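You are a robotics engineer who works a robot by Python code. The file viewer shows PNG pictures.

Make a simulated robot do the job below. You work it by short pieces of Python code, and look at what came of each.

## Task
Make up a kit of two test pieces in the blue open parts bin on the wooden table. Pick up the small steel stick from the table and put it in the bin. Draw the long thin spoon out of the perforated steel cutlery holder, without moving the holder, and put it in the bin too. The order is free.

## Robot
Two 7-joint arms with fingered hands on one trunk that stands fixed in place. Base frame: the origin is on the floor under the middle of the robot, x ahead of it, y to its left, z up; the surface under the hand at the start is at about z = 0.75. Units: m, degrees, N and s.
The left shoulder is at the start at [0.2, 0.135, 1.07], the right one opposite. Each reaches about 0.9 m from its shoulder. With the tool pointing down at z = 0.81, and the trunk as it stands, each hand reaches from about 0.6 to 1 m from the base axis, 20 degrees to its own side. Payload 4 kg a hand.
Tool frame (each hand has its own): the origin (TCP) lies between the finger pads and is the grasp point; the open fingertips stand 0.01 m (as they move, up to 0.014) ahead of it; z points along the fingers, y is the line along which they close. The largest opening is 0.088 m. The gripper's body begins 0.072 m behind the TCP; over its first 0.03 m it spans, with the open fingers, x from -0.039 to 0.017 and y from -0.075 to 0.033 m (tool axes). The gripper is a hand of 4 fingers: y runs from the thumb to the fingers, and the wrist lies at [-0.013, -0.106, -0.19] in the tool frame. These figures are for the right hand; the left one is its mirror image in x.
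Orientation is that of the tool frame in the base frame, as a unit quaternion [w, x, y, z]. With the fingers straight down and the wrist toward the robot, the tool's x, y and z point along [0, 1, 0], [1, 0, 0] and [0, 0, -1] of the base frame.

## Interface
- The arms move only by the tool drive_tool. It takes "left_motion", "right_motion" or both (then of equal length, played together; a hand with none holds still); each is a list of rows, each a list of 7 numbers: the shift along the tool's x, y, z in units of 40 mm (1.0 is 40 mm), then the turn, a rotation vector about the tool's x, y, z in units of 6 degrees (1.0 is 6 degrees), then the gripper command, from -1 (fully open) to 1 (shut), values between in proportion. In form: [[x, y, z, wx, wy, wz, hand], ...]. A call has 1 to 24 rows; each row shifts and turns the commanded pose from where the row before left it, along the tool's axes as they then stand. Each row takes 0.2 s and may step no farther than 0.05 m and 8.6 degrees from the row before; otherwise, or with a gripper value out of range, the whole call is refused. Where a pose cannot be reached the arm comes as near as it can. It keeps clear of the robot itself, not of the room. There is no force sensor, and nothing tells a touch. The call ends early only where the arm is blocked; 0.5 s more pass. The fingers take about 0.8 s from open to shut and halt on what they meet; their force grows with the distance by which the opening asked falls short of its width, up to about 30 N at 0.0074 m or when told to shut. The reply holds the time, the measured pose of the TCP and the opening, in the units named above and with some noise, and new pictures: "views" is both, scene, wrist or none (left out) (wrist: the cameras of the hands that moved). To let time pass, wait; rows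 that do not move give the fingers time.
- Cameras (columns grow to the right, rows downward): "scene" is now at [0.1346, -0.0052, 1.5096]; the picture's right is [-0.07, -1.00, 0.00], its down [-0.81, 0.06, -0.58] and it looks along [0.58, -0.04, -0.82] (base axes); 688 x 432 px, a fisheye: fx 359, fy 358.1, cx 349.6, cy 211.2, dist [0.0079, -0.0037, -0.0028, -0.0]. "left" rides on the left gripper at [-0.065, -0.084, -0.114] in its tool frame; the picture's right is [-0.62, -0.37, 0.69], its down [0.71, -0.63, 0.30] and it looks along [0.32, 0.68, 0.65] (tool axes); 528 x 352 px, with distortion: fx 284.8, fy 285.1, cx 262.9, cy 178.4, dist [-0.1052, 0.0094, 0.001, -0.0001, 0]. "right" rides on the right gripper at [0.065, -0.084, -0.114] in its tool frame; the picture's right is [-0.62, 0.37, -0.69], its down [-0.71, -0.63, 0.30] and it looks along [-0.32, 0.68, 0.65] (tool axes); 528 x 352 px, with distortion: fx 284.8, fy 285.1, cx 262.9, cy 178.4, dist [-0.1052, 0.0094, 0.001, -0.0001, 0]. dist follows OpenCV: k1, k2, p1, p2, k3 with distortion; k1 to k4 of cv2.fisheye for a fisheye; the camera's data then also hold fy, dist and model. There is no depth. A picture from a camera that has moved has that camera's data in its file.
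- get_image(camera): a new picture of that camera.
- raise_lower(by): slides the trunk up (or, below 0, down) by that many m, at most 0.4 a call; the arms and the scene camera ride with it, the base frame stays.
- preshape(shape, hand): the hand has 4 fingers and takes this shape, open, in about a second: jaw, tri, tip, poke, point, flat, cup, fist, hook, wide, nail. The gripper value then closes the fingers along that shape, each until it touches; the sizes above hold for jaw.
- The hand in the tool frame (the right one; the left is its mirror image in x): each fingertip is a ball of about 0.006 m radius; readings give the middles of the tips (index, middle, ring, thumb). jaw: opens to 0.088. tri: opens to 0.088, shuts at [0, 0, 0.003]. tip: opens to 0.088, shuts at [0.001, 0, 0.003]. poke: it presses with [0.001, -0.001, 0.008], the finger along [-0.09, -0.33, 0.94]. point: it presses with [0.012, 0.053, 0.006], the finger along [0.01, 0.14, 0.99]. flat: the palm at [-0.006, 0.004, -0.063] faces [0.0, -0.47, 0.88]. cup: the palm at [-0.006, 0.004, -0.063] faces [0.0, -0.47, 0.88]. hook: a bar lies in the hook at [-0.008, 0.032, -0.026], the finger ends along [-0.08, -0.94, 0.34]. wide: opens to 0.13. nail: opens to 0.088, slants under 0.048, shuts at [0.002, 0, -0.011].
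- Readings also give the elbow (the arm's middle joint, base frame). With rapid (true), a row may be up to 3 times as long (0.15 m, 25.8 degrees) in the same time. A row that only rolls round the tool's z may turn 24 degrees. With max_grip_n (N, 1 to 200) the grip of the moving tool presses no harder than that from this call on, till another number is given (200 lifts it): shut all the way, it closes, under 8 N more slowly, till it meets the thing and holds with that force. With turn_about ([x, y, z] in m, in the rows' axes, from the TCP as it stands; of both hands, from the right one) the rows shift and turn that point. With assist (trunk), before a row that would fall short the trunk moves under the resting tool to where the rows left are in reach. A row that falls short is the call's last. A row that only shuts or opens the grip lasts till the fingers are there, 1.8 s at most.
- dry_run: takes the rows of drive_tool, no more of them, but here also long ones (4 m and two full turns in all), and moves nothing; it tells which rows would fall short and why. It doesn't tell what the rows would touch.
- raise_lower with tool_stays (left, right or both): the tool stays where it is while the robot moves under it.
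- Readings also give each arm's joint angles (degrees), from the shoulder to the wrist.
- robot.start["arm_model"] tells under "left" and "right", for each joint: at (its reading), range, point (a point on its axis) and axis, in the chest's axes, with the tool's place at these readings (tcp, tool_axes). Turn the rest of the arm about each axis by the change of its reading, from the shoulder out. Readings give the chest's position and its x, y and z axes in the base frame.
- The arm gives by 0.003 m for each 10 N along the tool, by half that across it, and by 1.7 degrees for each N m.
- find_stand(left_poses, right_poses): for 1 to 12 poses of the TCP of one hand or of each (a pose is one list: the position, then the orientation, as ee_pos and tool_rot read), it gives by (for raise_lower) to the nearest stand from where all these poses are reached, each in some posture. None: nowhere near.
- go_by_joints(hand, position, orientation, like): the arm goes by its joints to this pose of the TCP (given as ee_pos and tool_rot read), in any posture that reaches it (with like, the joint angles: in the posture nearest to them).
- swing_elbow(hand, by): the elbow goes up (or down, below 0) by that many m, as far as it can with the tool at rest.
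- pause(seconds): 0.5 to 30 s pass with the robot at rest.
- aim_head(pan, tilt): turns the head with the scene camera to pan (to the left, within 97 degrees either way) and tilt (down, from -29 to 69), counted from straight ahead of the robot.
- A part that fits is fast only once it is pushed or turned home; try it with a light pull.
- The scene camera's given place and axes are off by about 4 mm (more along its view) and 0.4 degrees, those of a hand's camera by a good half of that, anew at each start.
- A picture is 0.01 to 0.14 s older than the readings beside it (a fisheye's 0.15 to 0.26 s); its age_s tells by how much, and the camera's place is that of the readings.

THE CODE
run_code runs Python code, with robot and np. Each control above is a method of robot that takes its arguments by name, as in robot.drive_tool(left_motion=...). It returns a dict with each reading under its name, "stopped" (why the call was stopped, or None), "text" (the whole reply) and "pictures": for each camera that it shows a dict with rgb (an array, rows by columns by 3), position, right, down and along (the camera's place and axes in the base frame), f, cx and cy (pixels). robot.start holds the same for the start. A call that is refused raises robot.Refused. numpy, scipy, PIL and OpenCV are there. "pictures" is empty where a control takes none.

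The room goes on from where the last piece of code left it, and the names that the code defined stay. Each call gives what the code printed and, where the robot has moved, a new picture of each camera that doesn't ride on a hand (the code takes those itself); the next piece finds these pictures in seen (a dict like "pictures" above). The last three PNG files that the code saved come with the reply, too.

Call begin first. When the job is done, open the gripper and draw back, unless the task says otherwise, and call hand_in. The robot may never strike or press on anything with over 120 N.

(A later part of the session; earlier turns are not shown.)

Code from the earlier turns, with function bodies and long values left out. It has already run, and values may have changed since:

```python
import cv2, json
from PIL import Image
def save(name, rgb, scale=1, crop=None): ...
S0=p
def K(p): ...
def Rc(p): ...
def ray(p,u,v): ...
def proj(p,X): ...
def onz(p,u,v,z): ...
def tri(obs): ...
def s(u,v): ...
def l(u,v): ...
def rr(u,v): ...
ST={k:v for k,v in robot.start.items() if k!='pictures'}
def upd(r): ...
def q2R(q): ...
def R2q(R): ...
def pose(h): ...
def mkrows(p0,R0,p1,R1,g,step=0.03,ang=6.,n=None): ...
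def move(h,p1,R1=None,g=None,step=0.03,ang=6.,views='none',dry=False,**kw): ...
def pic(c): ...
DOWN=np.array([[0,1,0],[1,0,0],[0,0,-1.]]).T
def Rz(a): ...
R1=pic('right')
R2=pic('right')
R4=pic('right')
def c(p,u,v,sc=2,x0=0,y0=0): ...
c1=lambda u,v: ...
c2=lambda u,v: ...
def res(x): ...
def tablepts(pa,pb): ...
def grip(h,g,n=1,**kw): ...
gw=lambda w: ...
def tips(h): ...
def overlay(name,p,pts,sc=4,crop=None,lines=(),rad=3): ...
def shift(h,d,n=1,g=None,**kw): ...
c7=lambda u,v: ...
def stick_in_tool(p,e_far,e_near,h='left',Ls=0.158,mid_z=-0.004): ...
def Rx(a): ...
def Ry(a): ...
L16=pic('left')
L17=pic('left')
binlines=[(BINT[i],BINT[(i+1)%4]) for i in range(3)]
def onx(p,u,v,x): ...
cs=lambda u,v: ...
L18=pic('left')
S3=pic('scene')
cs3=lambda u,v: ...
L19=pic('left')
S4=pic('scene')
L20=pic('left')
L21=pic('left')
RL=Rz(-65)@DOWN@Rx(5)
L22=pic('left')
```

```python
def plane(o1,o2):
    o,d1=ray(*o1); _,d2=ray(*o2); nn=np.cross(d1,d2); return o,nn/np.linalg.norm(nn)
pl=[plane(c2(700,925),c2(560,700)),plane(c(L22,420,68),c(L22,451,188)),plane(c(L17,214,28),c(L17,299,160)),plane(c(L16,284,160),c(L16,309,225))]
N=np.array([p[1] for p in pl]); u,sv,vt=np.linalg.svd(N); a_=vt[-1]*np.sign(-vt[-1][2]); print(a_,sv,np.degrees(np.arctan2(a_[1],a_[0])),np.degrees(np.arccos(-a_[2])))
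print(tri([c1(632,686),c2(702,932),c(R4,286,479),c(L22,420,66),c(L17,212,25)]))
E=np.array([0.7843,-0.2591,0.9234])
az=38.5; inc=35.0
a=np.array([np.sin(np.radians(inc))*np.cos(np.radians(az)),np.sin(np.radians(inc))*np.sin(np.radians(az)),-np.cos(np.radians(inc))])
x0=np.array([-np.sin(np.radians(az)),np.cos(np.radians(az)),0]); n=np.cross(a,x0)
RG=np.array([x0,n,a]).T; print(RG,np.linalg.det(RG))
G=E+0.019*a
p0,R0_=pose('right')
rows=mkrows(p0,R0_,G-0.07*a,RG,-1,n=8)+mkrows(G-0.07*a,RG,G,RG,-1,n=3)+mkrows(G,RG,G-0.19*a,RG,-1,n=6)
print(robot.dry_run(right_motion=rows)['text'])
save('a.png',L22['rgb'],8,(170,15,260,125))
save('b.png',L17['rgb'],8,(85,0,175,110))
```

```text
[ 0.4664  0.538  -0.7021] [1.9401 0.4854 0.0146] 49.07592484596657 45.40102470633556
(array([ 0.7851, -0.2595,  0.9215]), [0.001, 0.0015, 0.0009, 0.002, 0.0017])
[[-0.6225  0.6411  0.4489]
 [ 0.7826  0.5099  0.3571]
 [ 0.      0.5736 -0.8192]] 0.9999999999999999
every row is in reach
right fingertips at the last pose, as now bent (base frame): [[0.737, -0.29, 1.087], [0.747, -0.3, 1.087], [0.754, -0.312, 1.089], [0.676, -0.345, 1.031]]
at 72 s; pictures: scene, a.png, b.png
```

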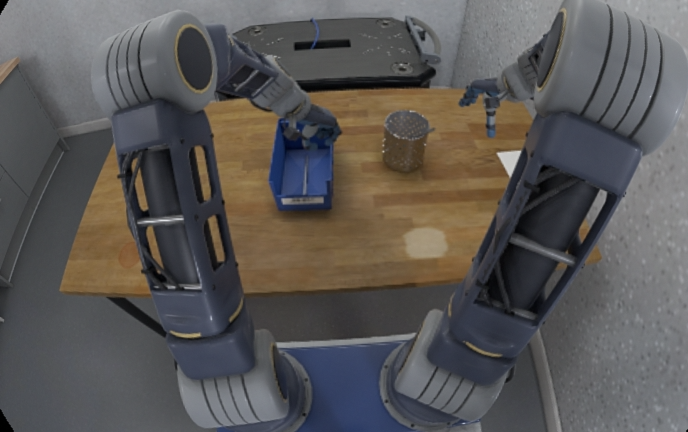

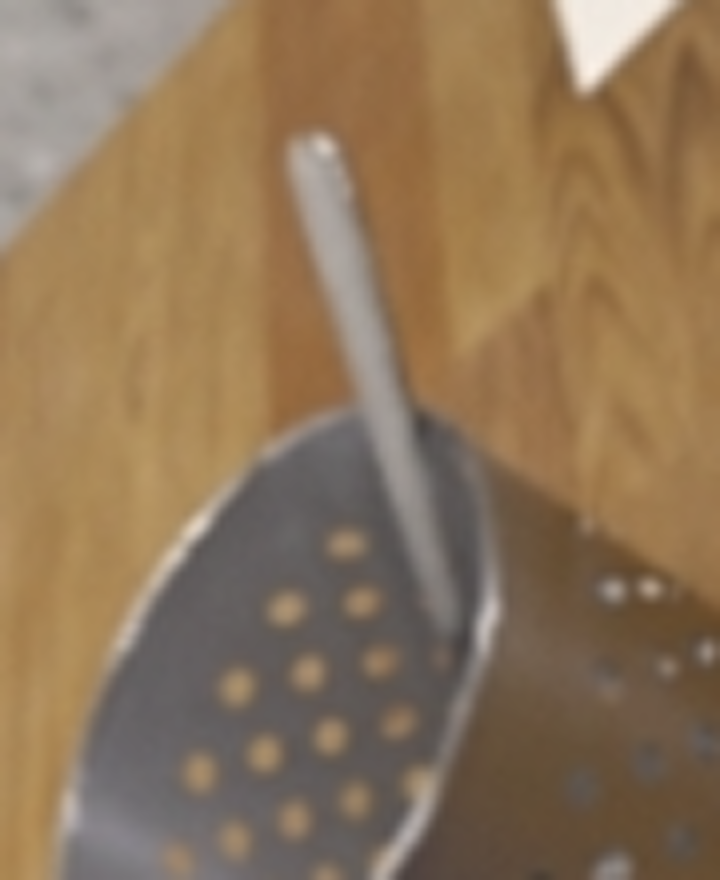

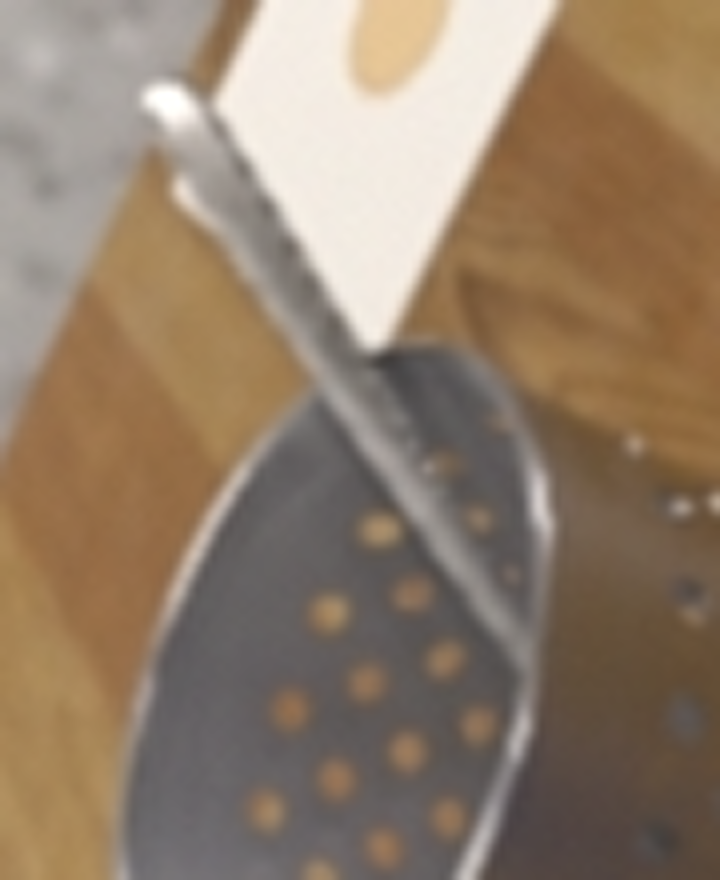

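```python
r=upd(robot.preshape(shape='tip',hand='right'))
grip('right',gw(0.036),3)
move('right',G-0.08*a,RG)
R7=pic('right'); overlay('a.png',R7,[E,G],2)
move('right',G-0.05*a,RG,step=0.01)
R8=pic('right'); overlay('b.png',R8,list(tips('right')[[0,3]])+[E,G],4,(130,90,370,300),rad=2)
L23=pic('left'); overlay('c.png',L23,[E,G],2)
print(ST['right_joint angles'],ST['right_elbow'])
```

```text
right g 0.182 w 0.0322 [[-0.0006, 0.0243, 0.0037], [-0.0072, -0.0037, -0.0403], [-0.0209, -0.0066, -0.0465], [-0.0002, -0.0251, 0.0023]] [0.6621, -0.3003, 1.0634]
right at [ 0.7557 -0.2815  0.9695] err [-0.0012 -0.0006 -0.0039] rot err 0.1 w 0.0322
right at [ 0.7709 -0.2696  0.9487] err [ 0.0005  0.0006 -0.0001] rot err 0.3 w 0.0322
[48.3, 49.3, 22.9, 98.5, 85.0, 50.5, -143.4] [0.4061, -0.347, 1.2788]
at 78 s; pictures: scene, a.png, b.png, c.png
```

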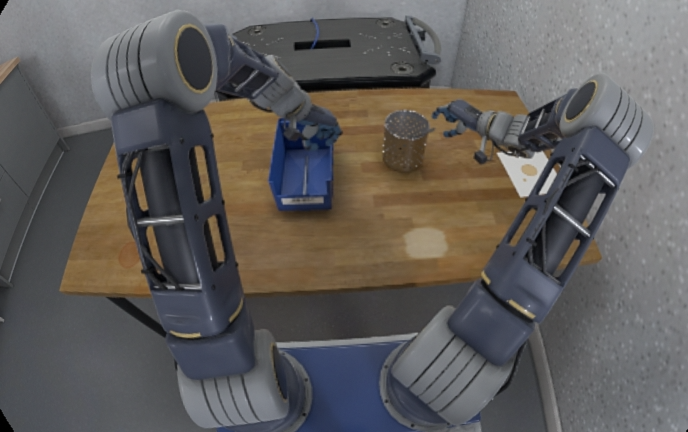

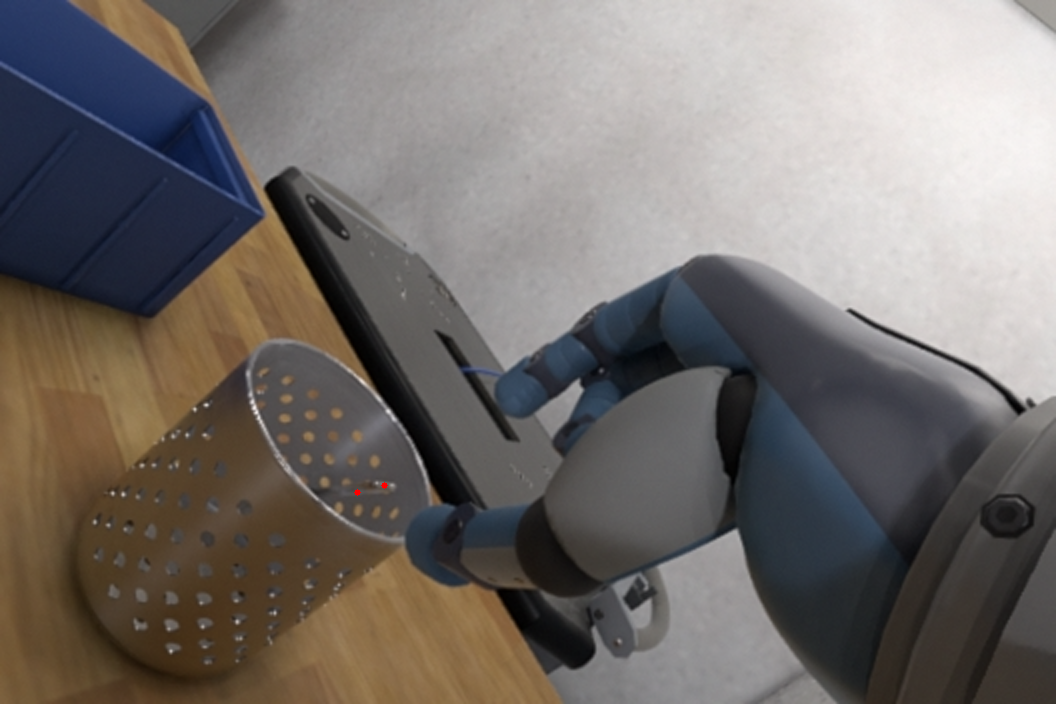

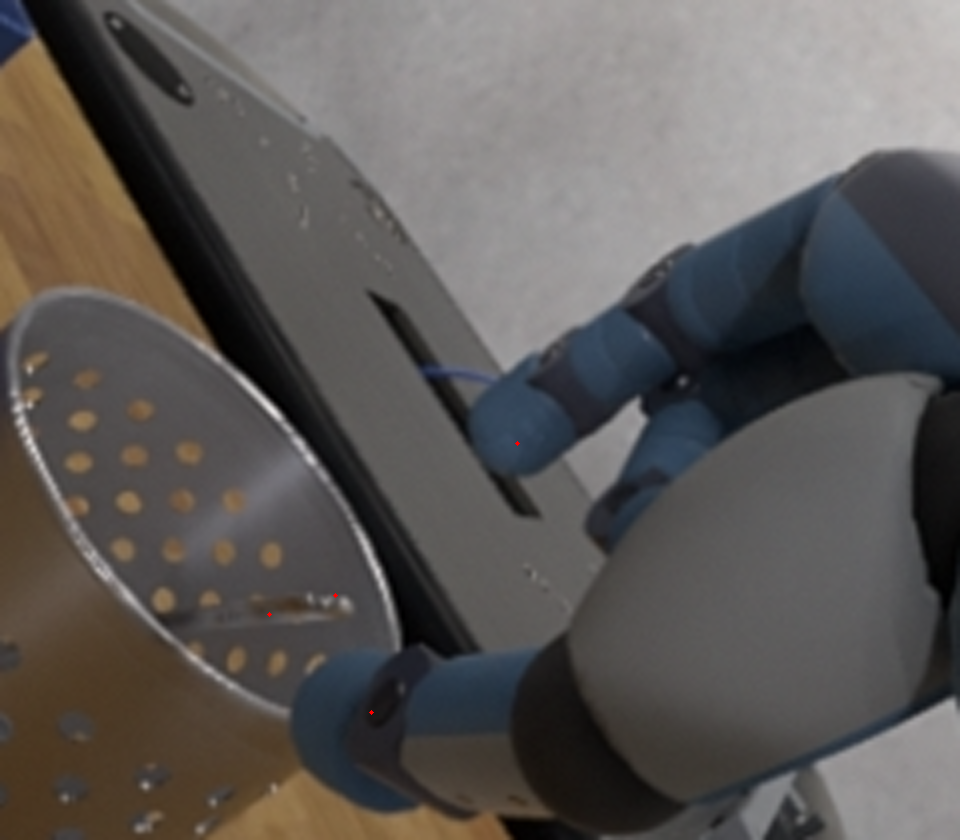

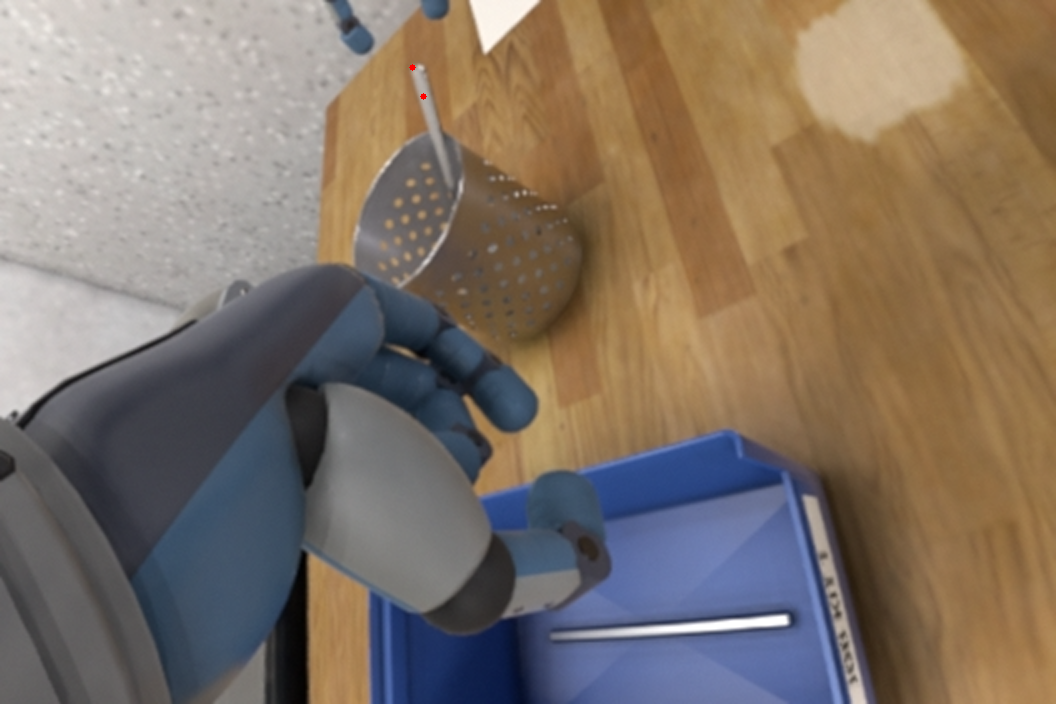

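```python
def rect(p,E,a,s0=-0.012,s1=0.08,hw=0.014,res=0.00015):
    o=np.array(p['position']); v=o-E; v=v-a*(v@a); v/=np.linalg.norm(v); w=np.cross(a,v)
    ss=np.arange(s0,s1,res); ts=np.arange(-hw,hw,res)
    X=E+ss[:,None,None]*a+ts[None,:,None]*w
    uv=proj(p,X.reshape(-1,3)).reshape(len(ss),len(ts),2).astype(np.float32)
    im=cv2.remap(np.asarray(p['rgb']).astype(np.uint8),uv[...,0],uv[...,1],cv2.INTER_CUBIC)
    for t in np.arange(-0.01,0.0101,0.005): 
        x=int((t+hw)/res); cv2.line(im,(x,0),(x,12 if abs(t)>1e-6 else 30),(255,0,0),1); cv2.line(im,(x,len(ss)-12),(x,len(ss)),(255,0,0),1)
    for s_ in np.arange(0,s1,0.02):
        y=int((s_-s0)/res); cv2.line(im,(0,y),(12,y),(255,0,0),1)
    return im,v
def sheet(name,views,E,a,**kw):
    ims=[]
    for nm,p in views:
        im,v=rect(p,E,a,**kw); th=np.degrees(np.arctan2(v@x0,v@n))
        o=np.array(p['position'])-E; el=np.degrees(np.arccos(-(o@a)/np.linalg.norm(o)))
        cv2.putText(im,'%s %.0f/%.0f'%(nm,th,el),(2,50),0,0.5,(0,255,0),1); ims.append(im)
    Image.fromarray(np.hstack(ims)).save(name)
sheet('a.png',[('R4',R4),('R2',R2),('L17',L17),('R1',R1),('L22',L22),('R7',R7),('R8',R8)],E,a)
```

```text
at 78 s; pictures: a.png
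```

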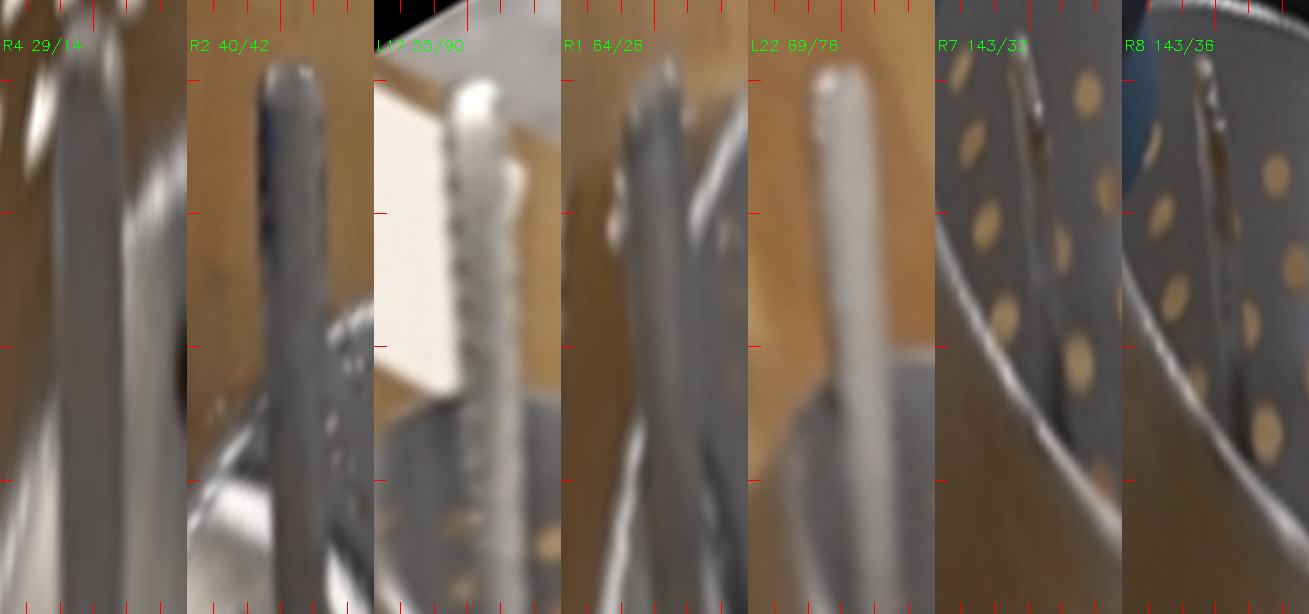

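```python
a2=a+0.073*n+0.04*x0; a2/=np.linalg.norm(a2)
G2=E+0.022*a+0.0017*n; E2=G2-0.022*a2
def frame(z,y):
    z=z/np.linalg.norm(z); y=y-z*(y@z); y/=np.linalg.norm(y); return np.array([np.cross(y,z),y,z]).T
th=np.radians(35); RG2=frame(a2,np.cos(th)*n+np.sin(th)*x0); print(RG2)
p0,R0_=pose('right')
rows=mkrows(p0,R0_,G2-0.05*a2,RG2,0,n=8)+mkrows(G2-0.05*a2,RG2,G2,RG2,0,n=3)+mkrows(G2,RG2,G2-0.19*a2,RG2,0,n=6)
print(robot.dry_run(right_motion=rows)['text'])
r=move('right',G2-0.05*a2,RG2,ang=5)
print(r['text'][r['text'].find('right_joint'):])
R9=pic('right'); overlay('a.png',R9,list(tips('right')[[0,3]])+[E2,G2],4,(130,90,370,300),rad=2)
L24=pic('left')
sheet('b.png',[('R4',R4),('R2',R2),('L17',L17),('L24',L24),('R8',R8),('R9',R9)],E2,a2)
```

```text
[[-0.8735  0.1298  0.4692]
 [ 0.3518  0.8345  0.4241]
 [-0.3364  0.5355 -0.7746]]
every row is in reach
right fingertips at the last pose, as now bent (base frame): [[0.712, -0.309, 1.064], [0.694, -0.352, 1.086], [0.702, -0.363, 1.095], [0.705, -0.35, 1.039]]
right at [ 0.7711 -0.2724  0.9449] err [-0.0007 -0.0008 -0.0002] rot err 0.3 w 0.0322
right_joint angles: [45.4, 57.5, 20.9, 79.4, 60.2, 70.1, -150.6]
right_elbow: [0.4371, -0.3557, 1.2326]
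right joints allow a turn about the tool's z of: [360.0, -110.0]
trunk travel left (down, up): [-0.525, 0.245]
chest position: [0.2017, -0.0002, 1.0672]
chest axes: [[1.0, 0.0, -0.0017], [0.0, 1.0, 0.0003], [0.0017, -0.0003, 1.0]]
head pan, tilt: [-4.1, 54.7]
at 80 s; pictures: scene, a.png, b.png
```

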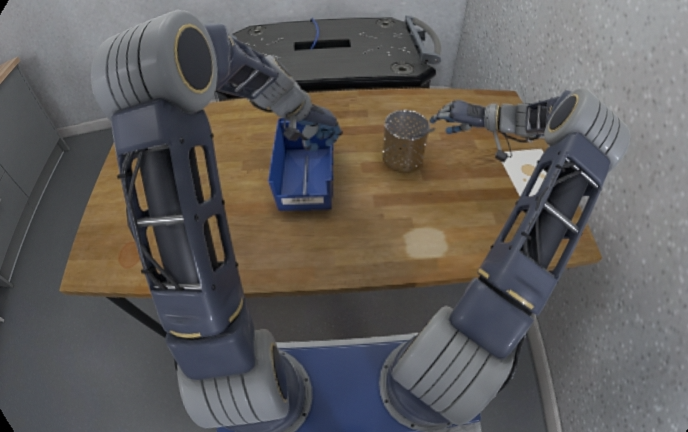

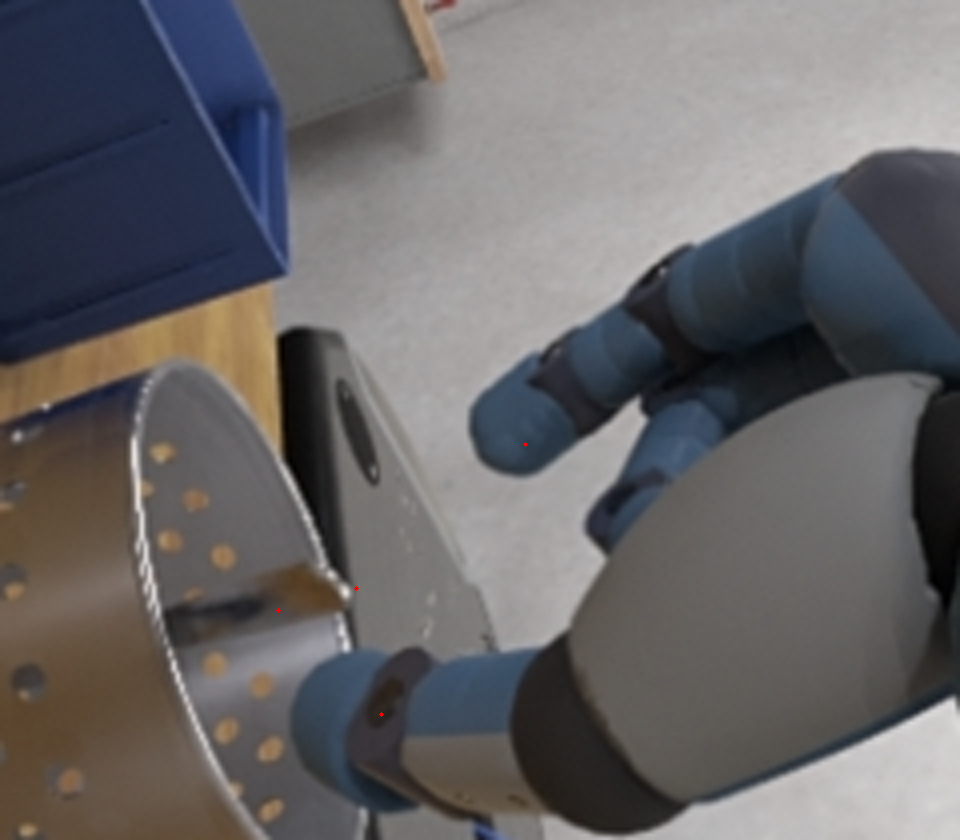

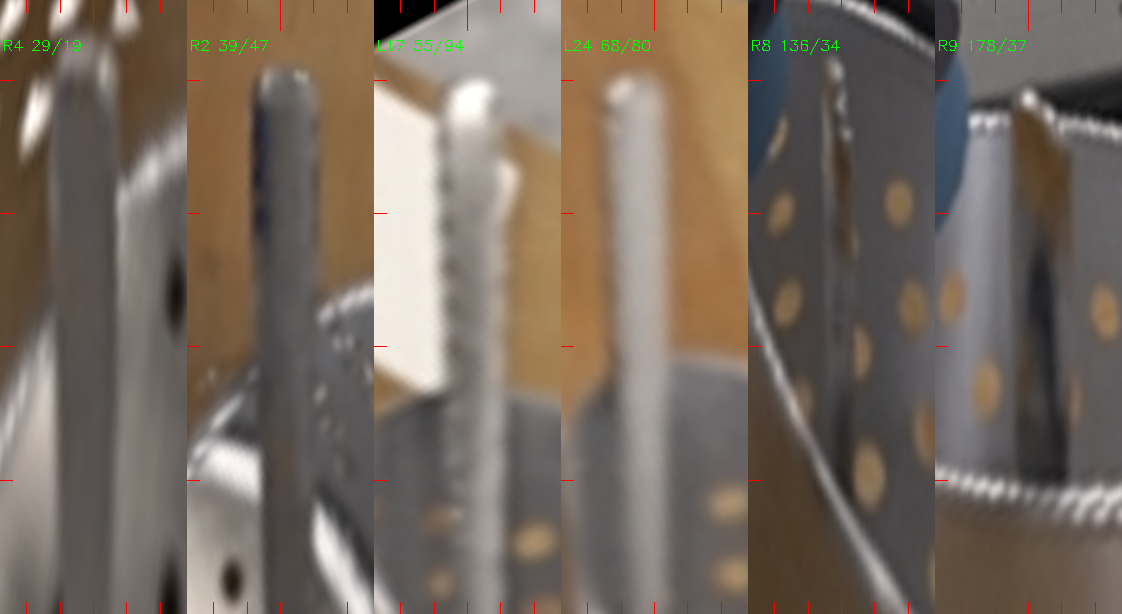

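```python
G3=G2+0.0015*x0; E3=G3-0.022*a2
move('right',G3-0.02*a2,RG2,step=0.008)
move('right',G3-0.002*a2,RG2,step=0.006)
R10=pic('right'); overlay('a.png',R10,list(tips('right')[[0,3]])+[E3,G3],6,(170,140,330,290),rad=2)
L25=pic('left'); overlay('b.png',L25,list(tips('right')[[0,3]])+[E3,G3],8,(160,0,270,110),rad=2)
P,R=pose('right'); print('G3 in tool',R.T@(G3-P))
```

```text
right at [ 0.7879 -0.2569  0.923 ] err [0.003  0.0008 0.0012] rot err 0.5 w 0.0322
right at [ 0.7916 -0.249   0.9089] err [-0.0018  0.0011  0.001 ] rot err 0.4 w 0.0322
G3 in tool [-0.0016 -0.0012  0.0032]
at 82 s; pictures: scene, a.png, b.png
```

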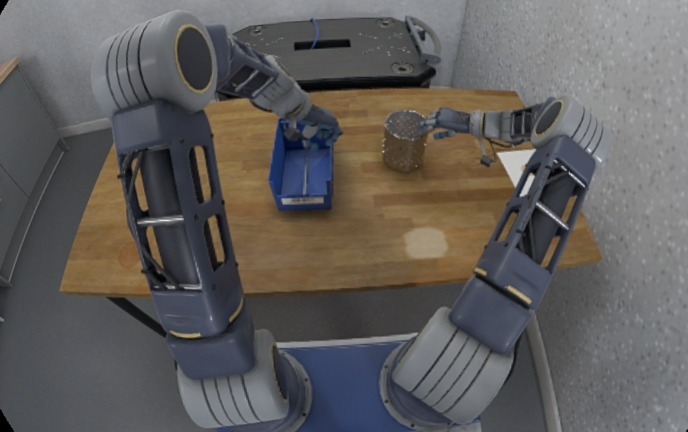

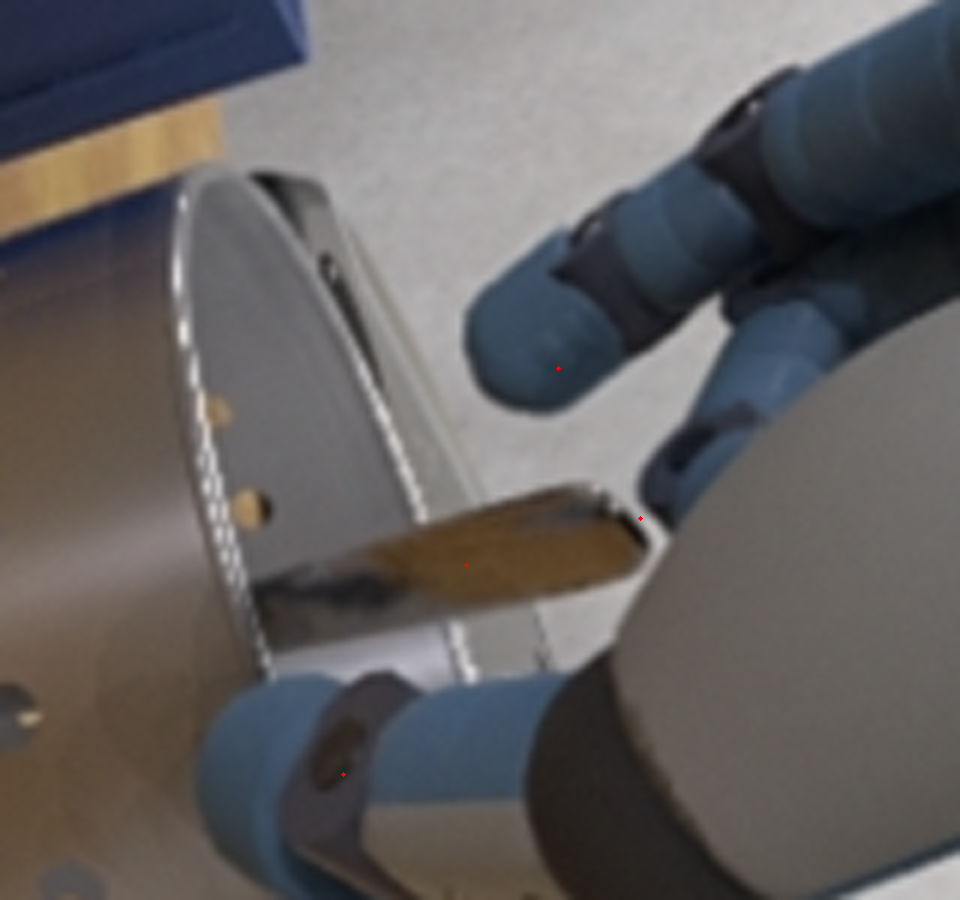

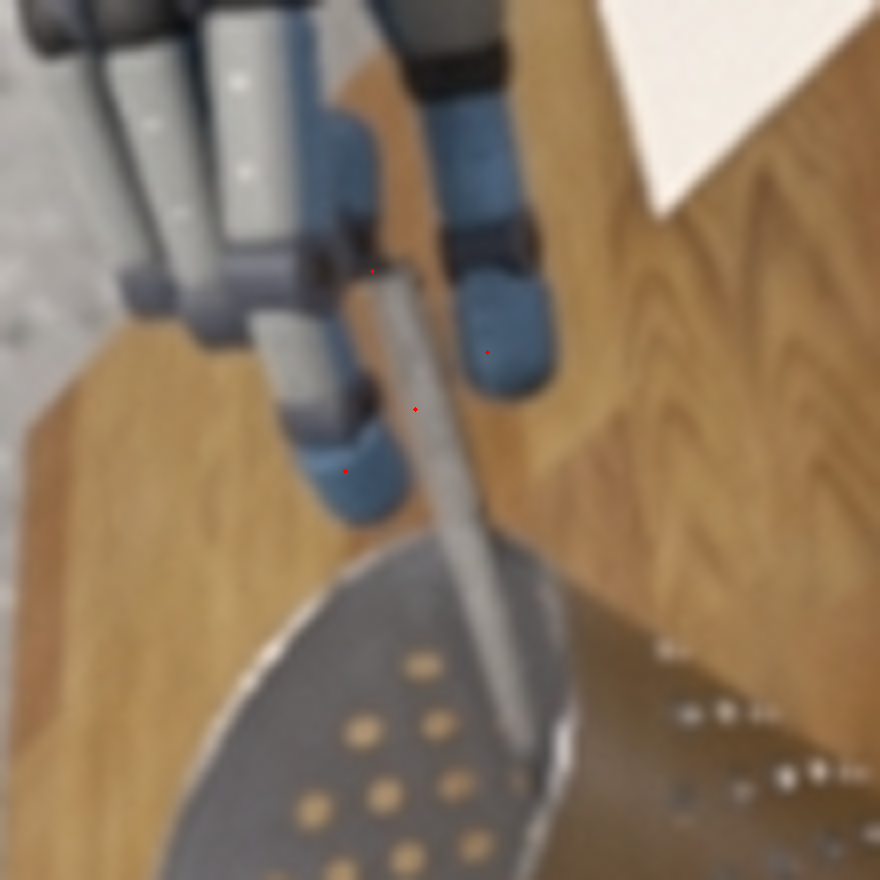

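```python
P,R=pose('right')
shift('right',R@np.array([-0.002,-0.0012,0.002]),2)
grip('right',gw(0.014),3)
R11=pic('right'); overlay('a.png',R11,list(tips('right')[[0,3]])+[E3,G3],6,(170,140,330,290),rad=2)
L26=pic('left'); overlay('b.png',L26,list(tips('right')[[0,3]])+[E3,G3],8,(160,0,270,110),rad=2)
P,R=pose('right'); print('G3 in tool',R.T@(G3-P))
```

```text
right at [0.7954, -0.2506, 0.9057] [0.214, 0.128, 0.934, 0.257] w 0.0322
right g 0.682 w 0.0147 [[0.0011, 0.0126, 0.0027], [-0.0072, -0.0037, -0.0403], [-0.0209, -0.0066, -0.0465], [0.0008, -0.0136, 0.0022]] [0.7952, -0.2506, 0.9056]
G3 in tool [ 0.001   0.0015 -0.0004]
at 84 s; pictures: scene, a.png, b.png
```

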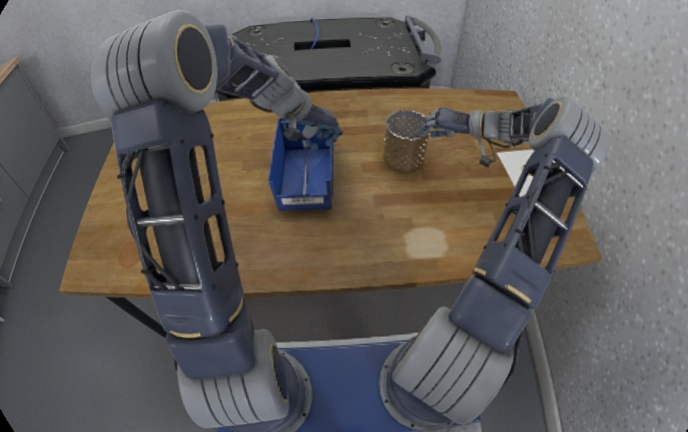

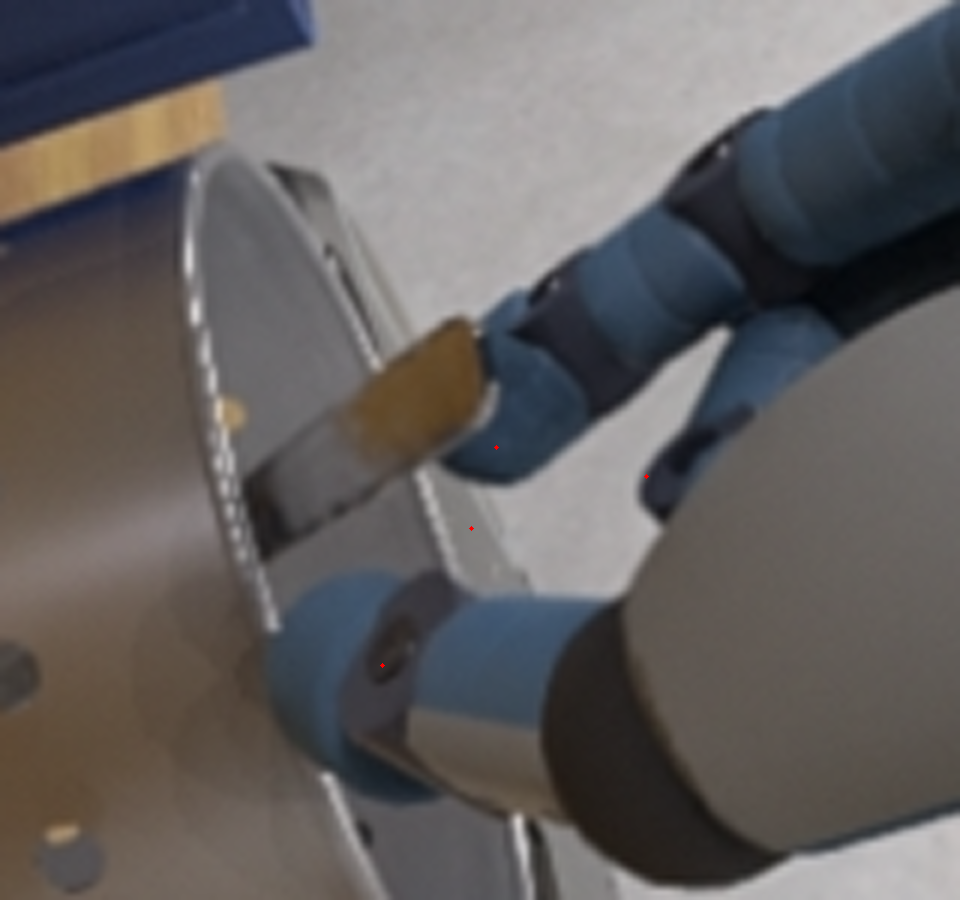

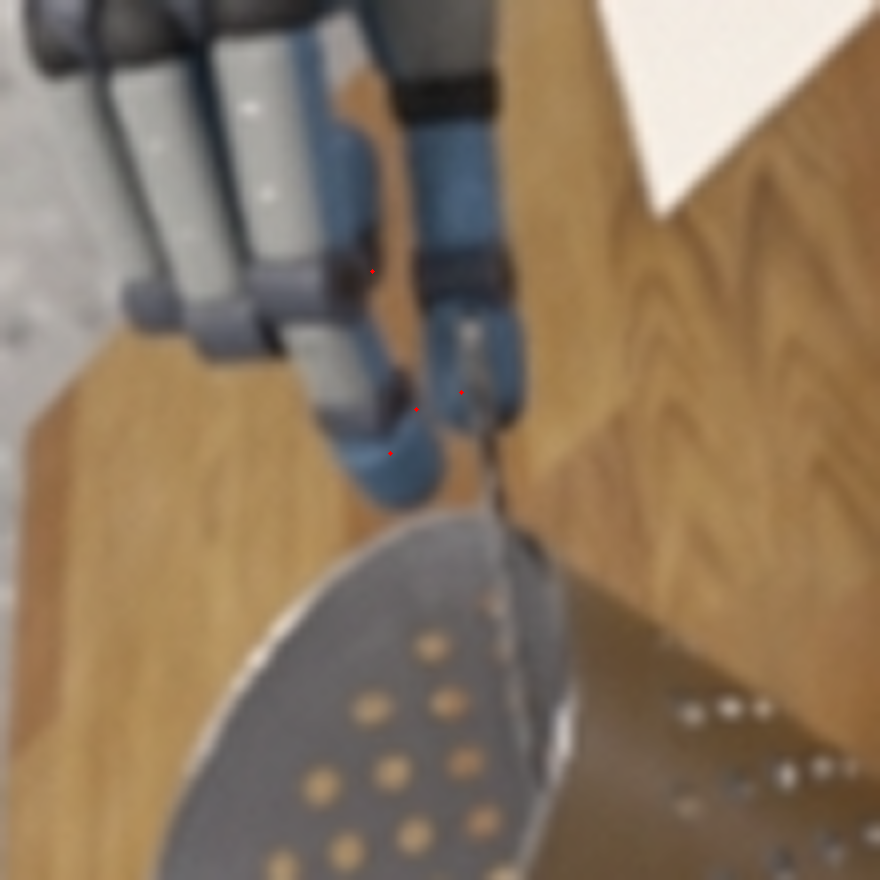

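```python
L27=pic('left'); R12=pic('right'); S5=pic('scene')
def cr(p,b,sc): 
    x0_,y0_,x1,y1=b; return cv2.resize(np.asarray(p['rgb']).astype(np.uint8)[y0_:y1,x0_:x1],None,fx=sc,fy=sc,interpolation=cv2.INTER_CUBIC)
Image.fromarray(np.hstack([cr(p,(165,0,305,180),3) for p in (L25,L26,L27)])).save('a.png')
Image.fromarray(np.hstack([cr(p,(60,100,330,352),2) for p in (R10,R12)])).save('b.png')
Image.fromarray(np.hstack([cr(p,(370,95,460,185),6) for p in (S0,S5)])).save('c.png')
print(ST['text'])
```

```text
time_s: 84.3
left_ee_pos: [0.6992, 0.0191, 0.9599]
left_tool_rot: [-0.049, 0.975, 0.216, -0.01]
left_grip_width: 0.0184
left_shape: nail
left_fingertips: [[-0.0014, 0.0147, -0.0108], [0.008, -0.0036, -0.0395], [0.0212, -0.0057, -0.0471], [-0.0025, -0.0156, -0.0108]]
left_joint angles: [9.7, 32.2, 17.9, 103.4, 32.8, 33.9, -86.4]
left_elbow: [0.4203, 0.1602, 1.3537]
right_ee_pos: [0.7952, -0.2506, 0.9056]
right_tool_rot: [0.214, 0.128, 0.934, 0.257]
right_grip_width: 0.0147
right_shape: tip
right_fingertips: [[0.0011, 0.0126, 0.0027], [-0.0072, -0.0037, -0.0403], [-0.0209, -0.0066, -0.0465], [0.0008, -0.0136, 0.0022]]
right_joint angles: [42.3, 63.1, 21.5, 75.9, 60.7, 67.0, -151.8]
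right_elbow: [0.4565, -0.3508, 1.1997]
right joints allow a turn about the tool's z of: [360.0, -100.0]
trunk travel left (down, up): [-0.525, 0.245]
chest position: [0.2017, -0.0002, 1.0672]
chest axes: [[1.0, 0.0, -0.0017], [0.0, 1.0, 0.0003], [0.0017, -0.0003, 1.0]]
head pan, tilt: [-4.1, 54.7]
at 84 s; pictures: a.png, b.png, c.png
```

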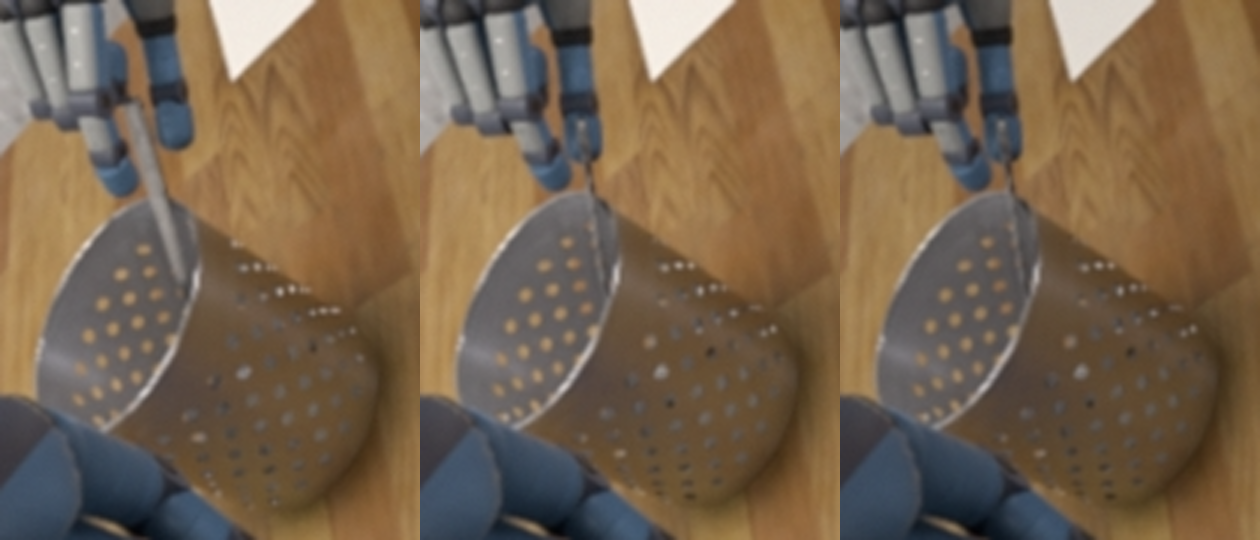

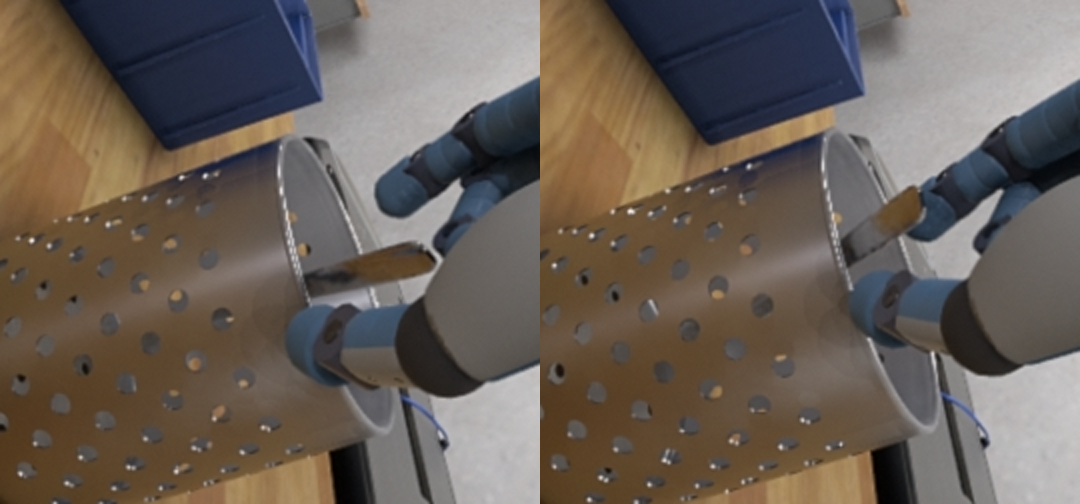

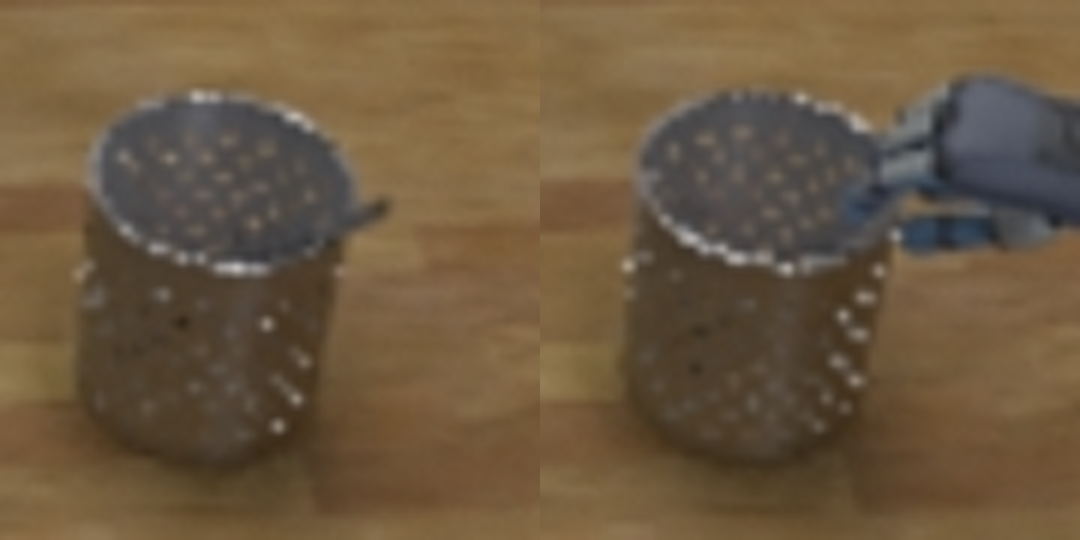

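```python
P,R=pose('right')
shift('right',-0.05*R[:,2],8)
grip('right',gw(0.036),2)
R13=pic('right'); overlay('a.png',R13,[E3,G3],4,(130,90,370,300),rad=2)
L28=pic('left'); overlay('b.png',L28,[E3,G3],6,(160,0,300,150),rad=2)
```

```text
right at [0.7701, -0.2713, 0.9465] [0.214, 0.128, 0.934, 0.256] w 0.015
right g 0.182 w 0.0356 [[0.0001, 0.024, 0.0035], [-0.0072, -0.0037, -0.0403], [-0.0209, -0.0066, -0.0465], [0.0002, -0.0252, 0.0021]] [0.7701, -0.2715, 0.9464]
at 87 s; pictures: scene, a.png, b.png
```

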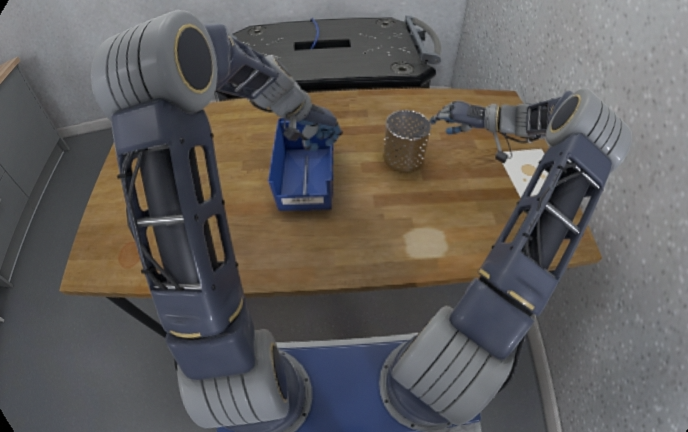

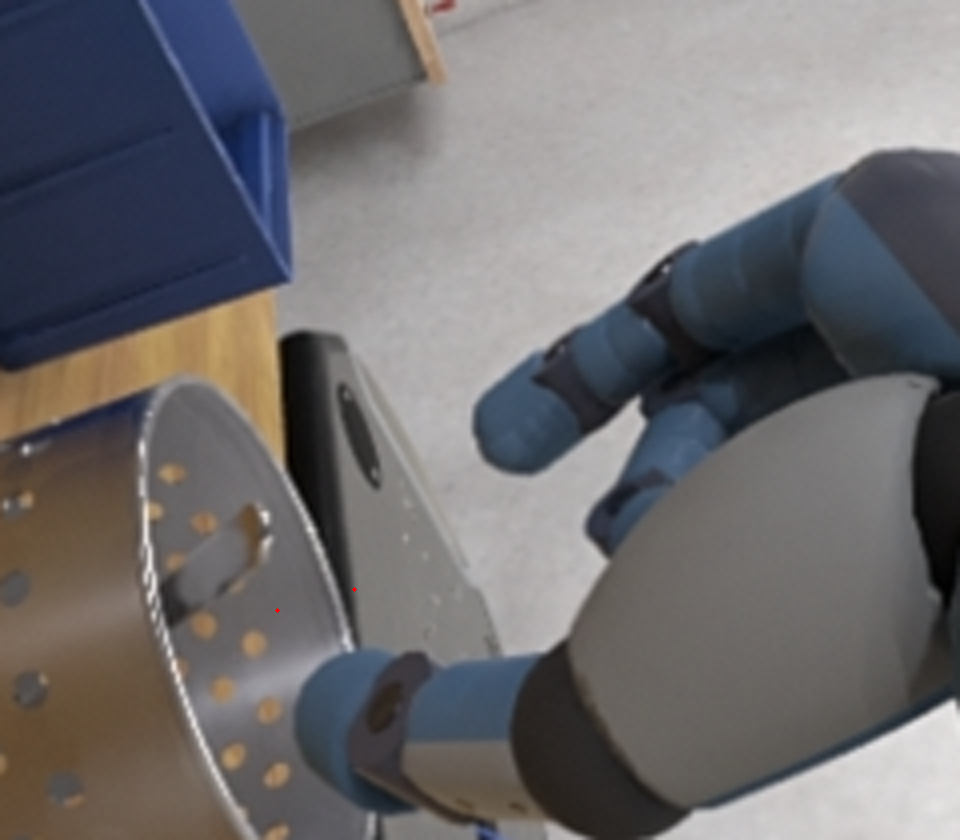

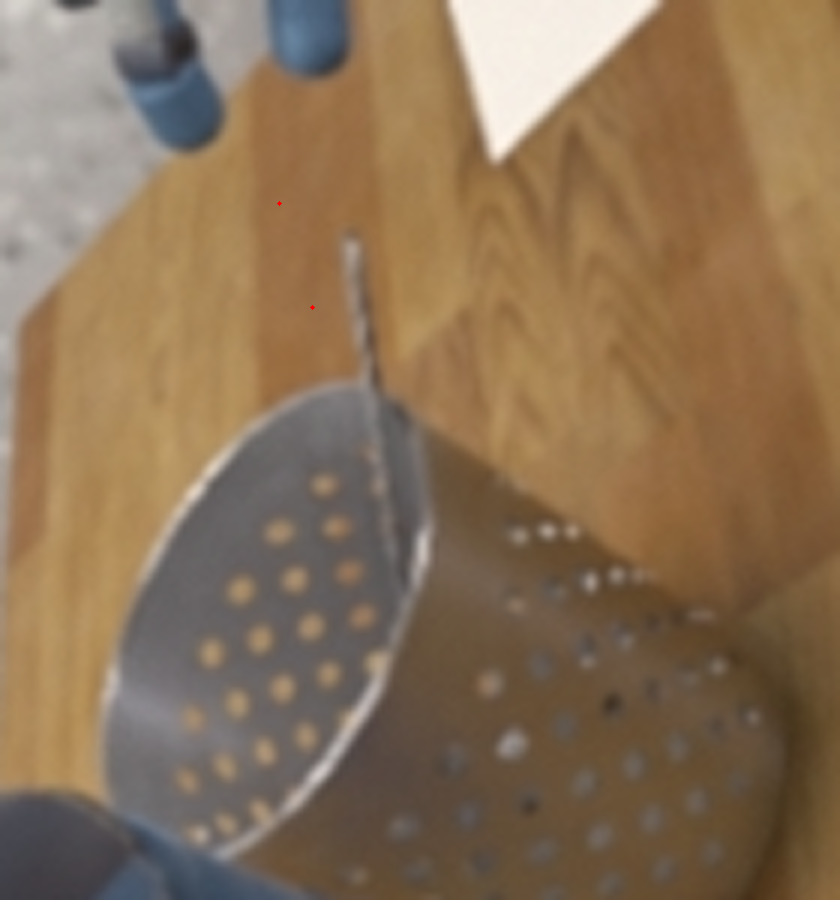

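```python
move('right',[0.76,-0.28,1.02],Rz(50)@DOWN,ang=7)
move('right',[0.80,-0.27,1.03],Rz(50)@DOWN)
R14=pic('right')
move('right',[0.80,-0.24,1.03],DOWN,ang=7)
R15=pic('right')
save('a.png',R14['rgb'],6,(90,130,250,290))
save('b.png',R15['rgb'],6,(50,130,210,300))
print(ST['right_joint angles'])
```

```text
right at [ 0.759  -0.2804  1.0191] err [-0.001  -0.0004 -0.0009] rot err 0.5 w 0.0357
right at [ 0.8007 -0.2702  1.0307] err [ 0.0007 -0.0002  0.0007] rot err 0.3 w 0.0357
right at [ 0.8    -0.2383  1.0291] err [ 0.      0.0017 -0.0009] rot err 0.3 w 0.0357
[1.1, 31.7, -17.5, 91.9, 41.8, 26.1, -45.9]
at 92 s; pictures: scene, a.png, b.png
```

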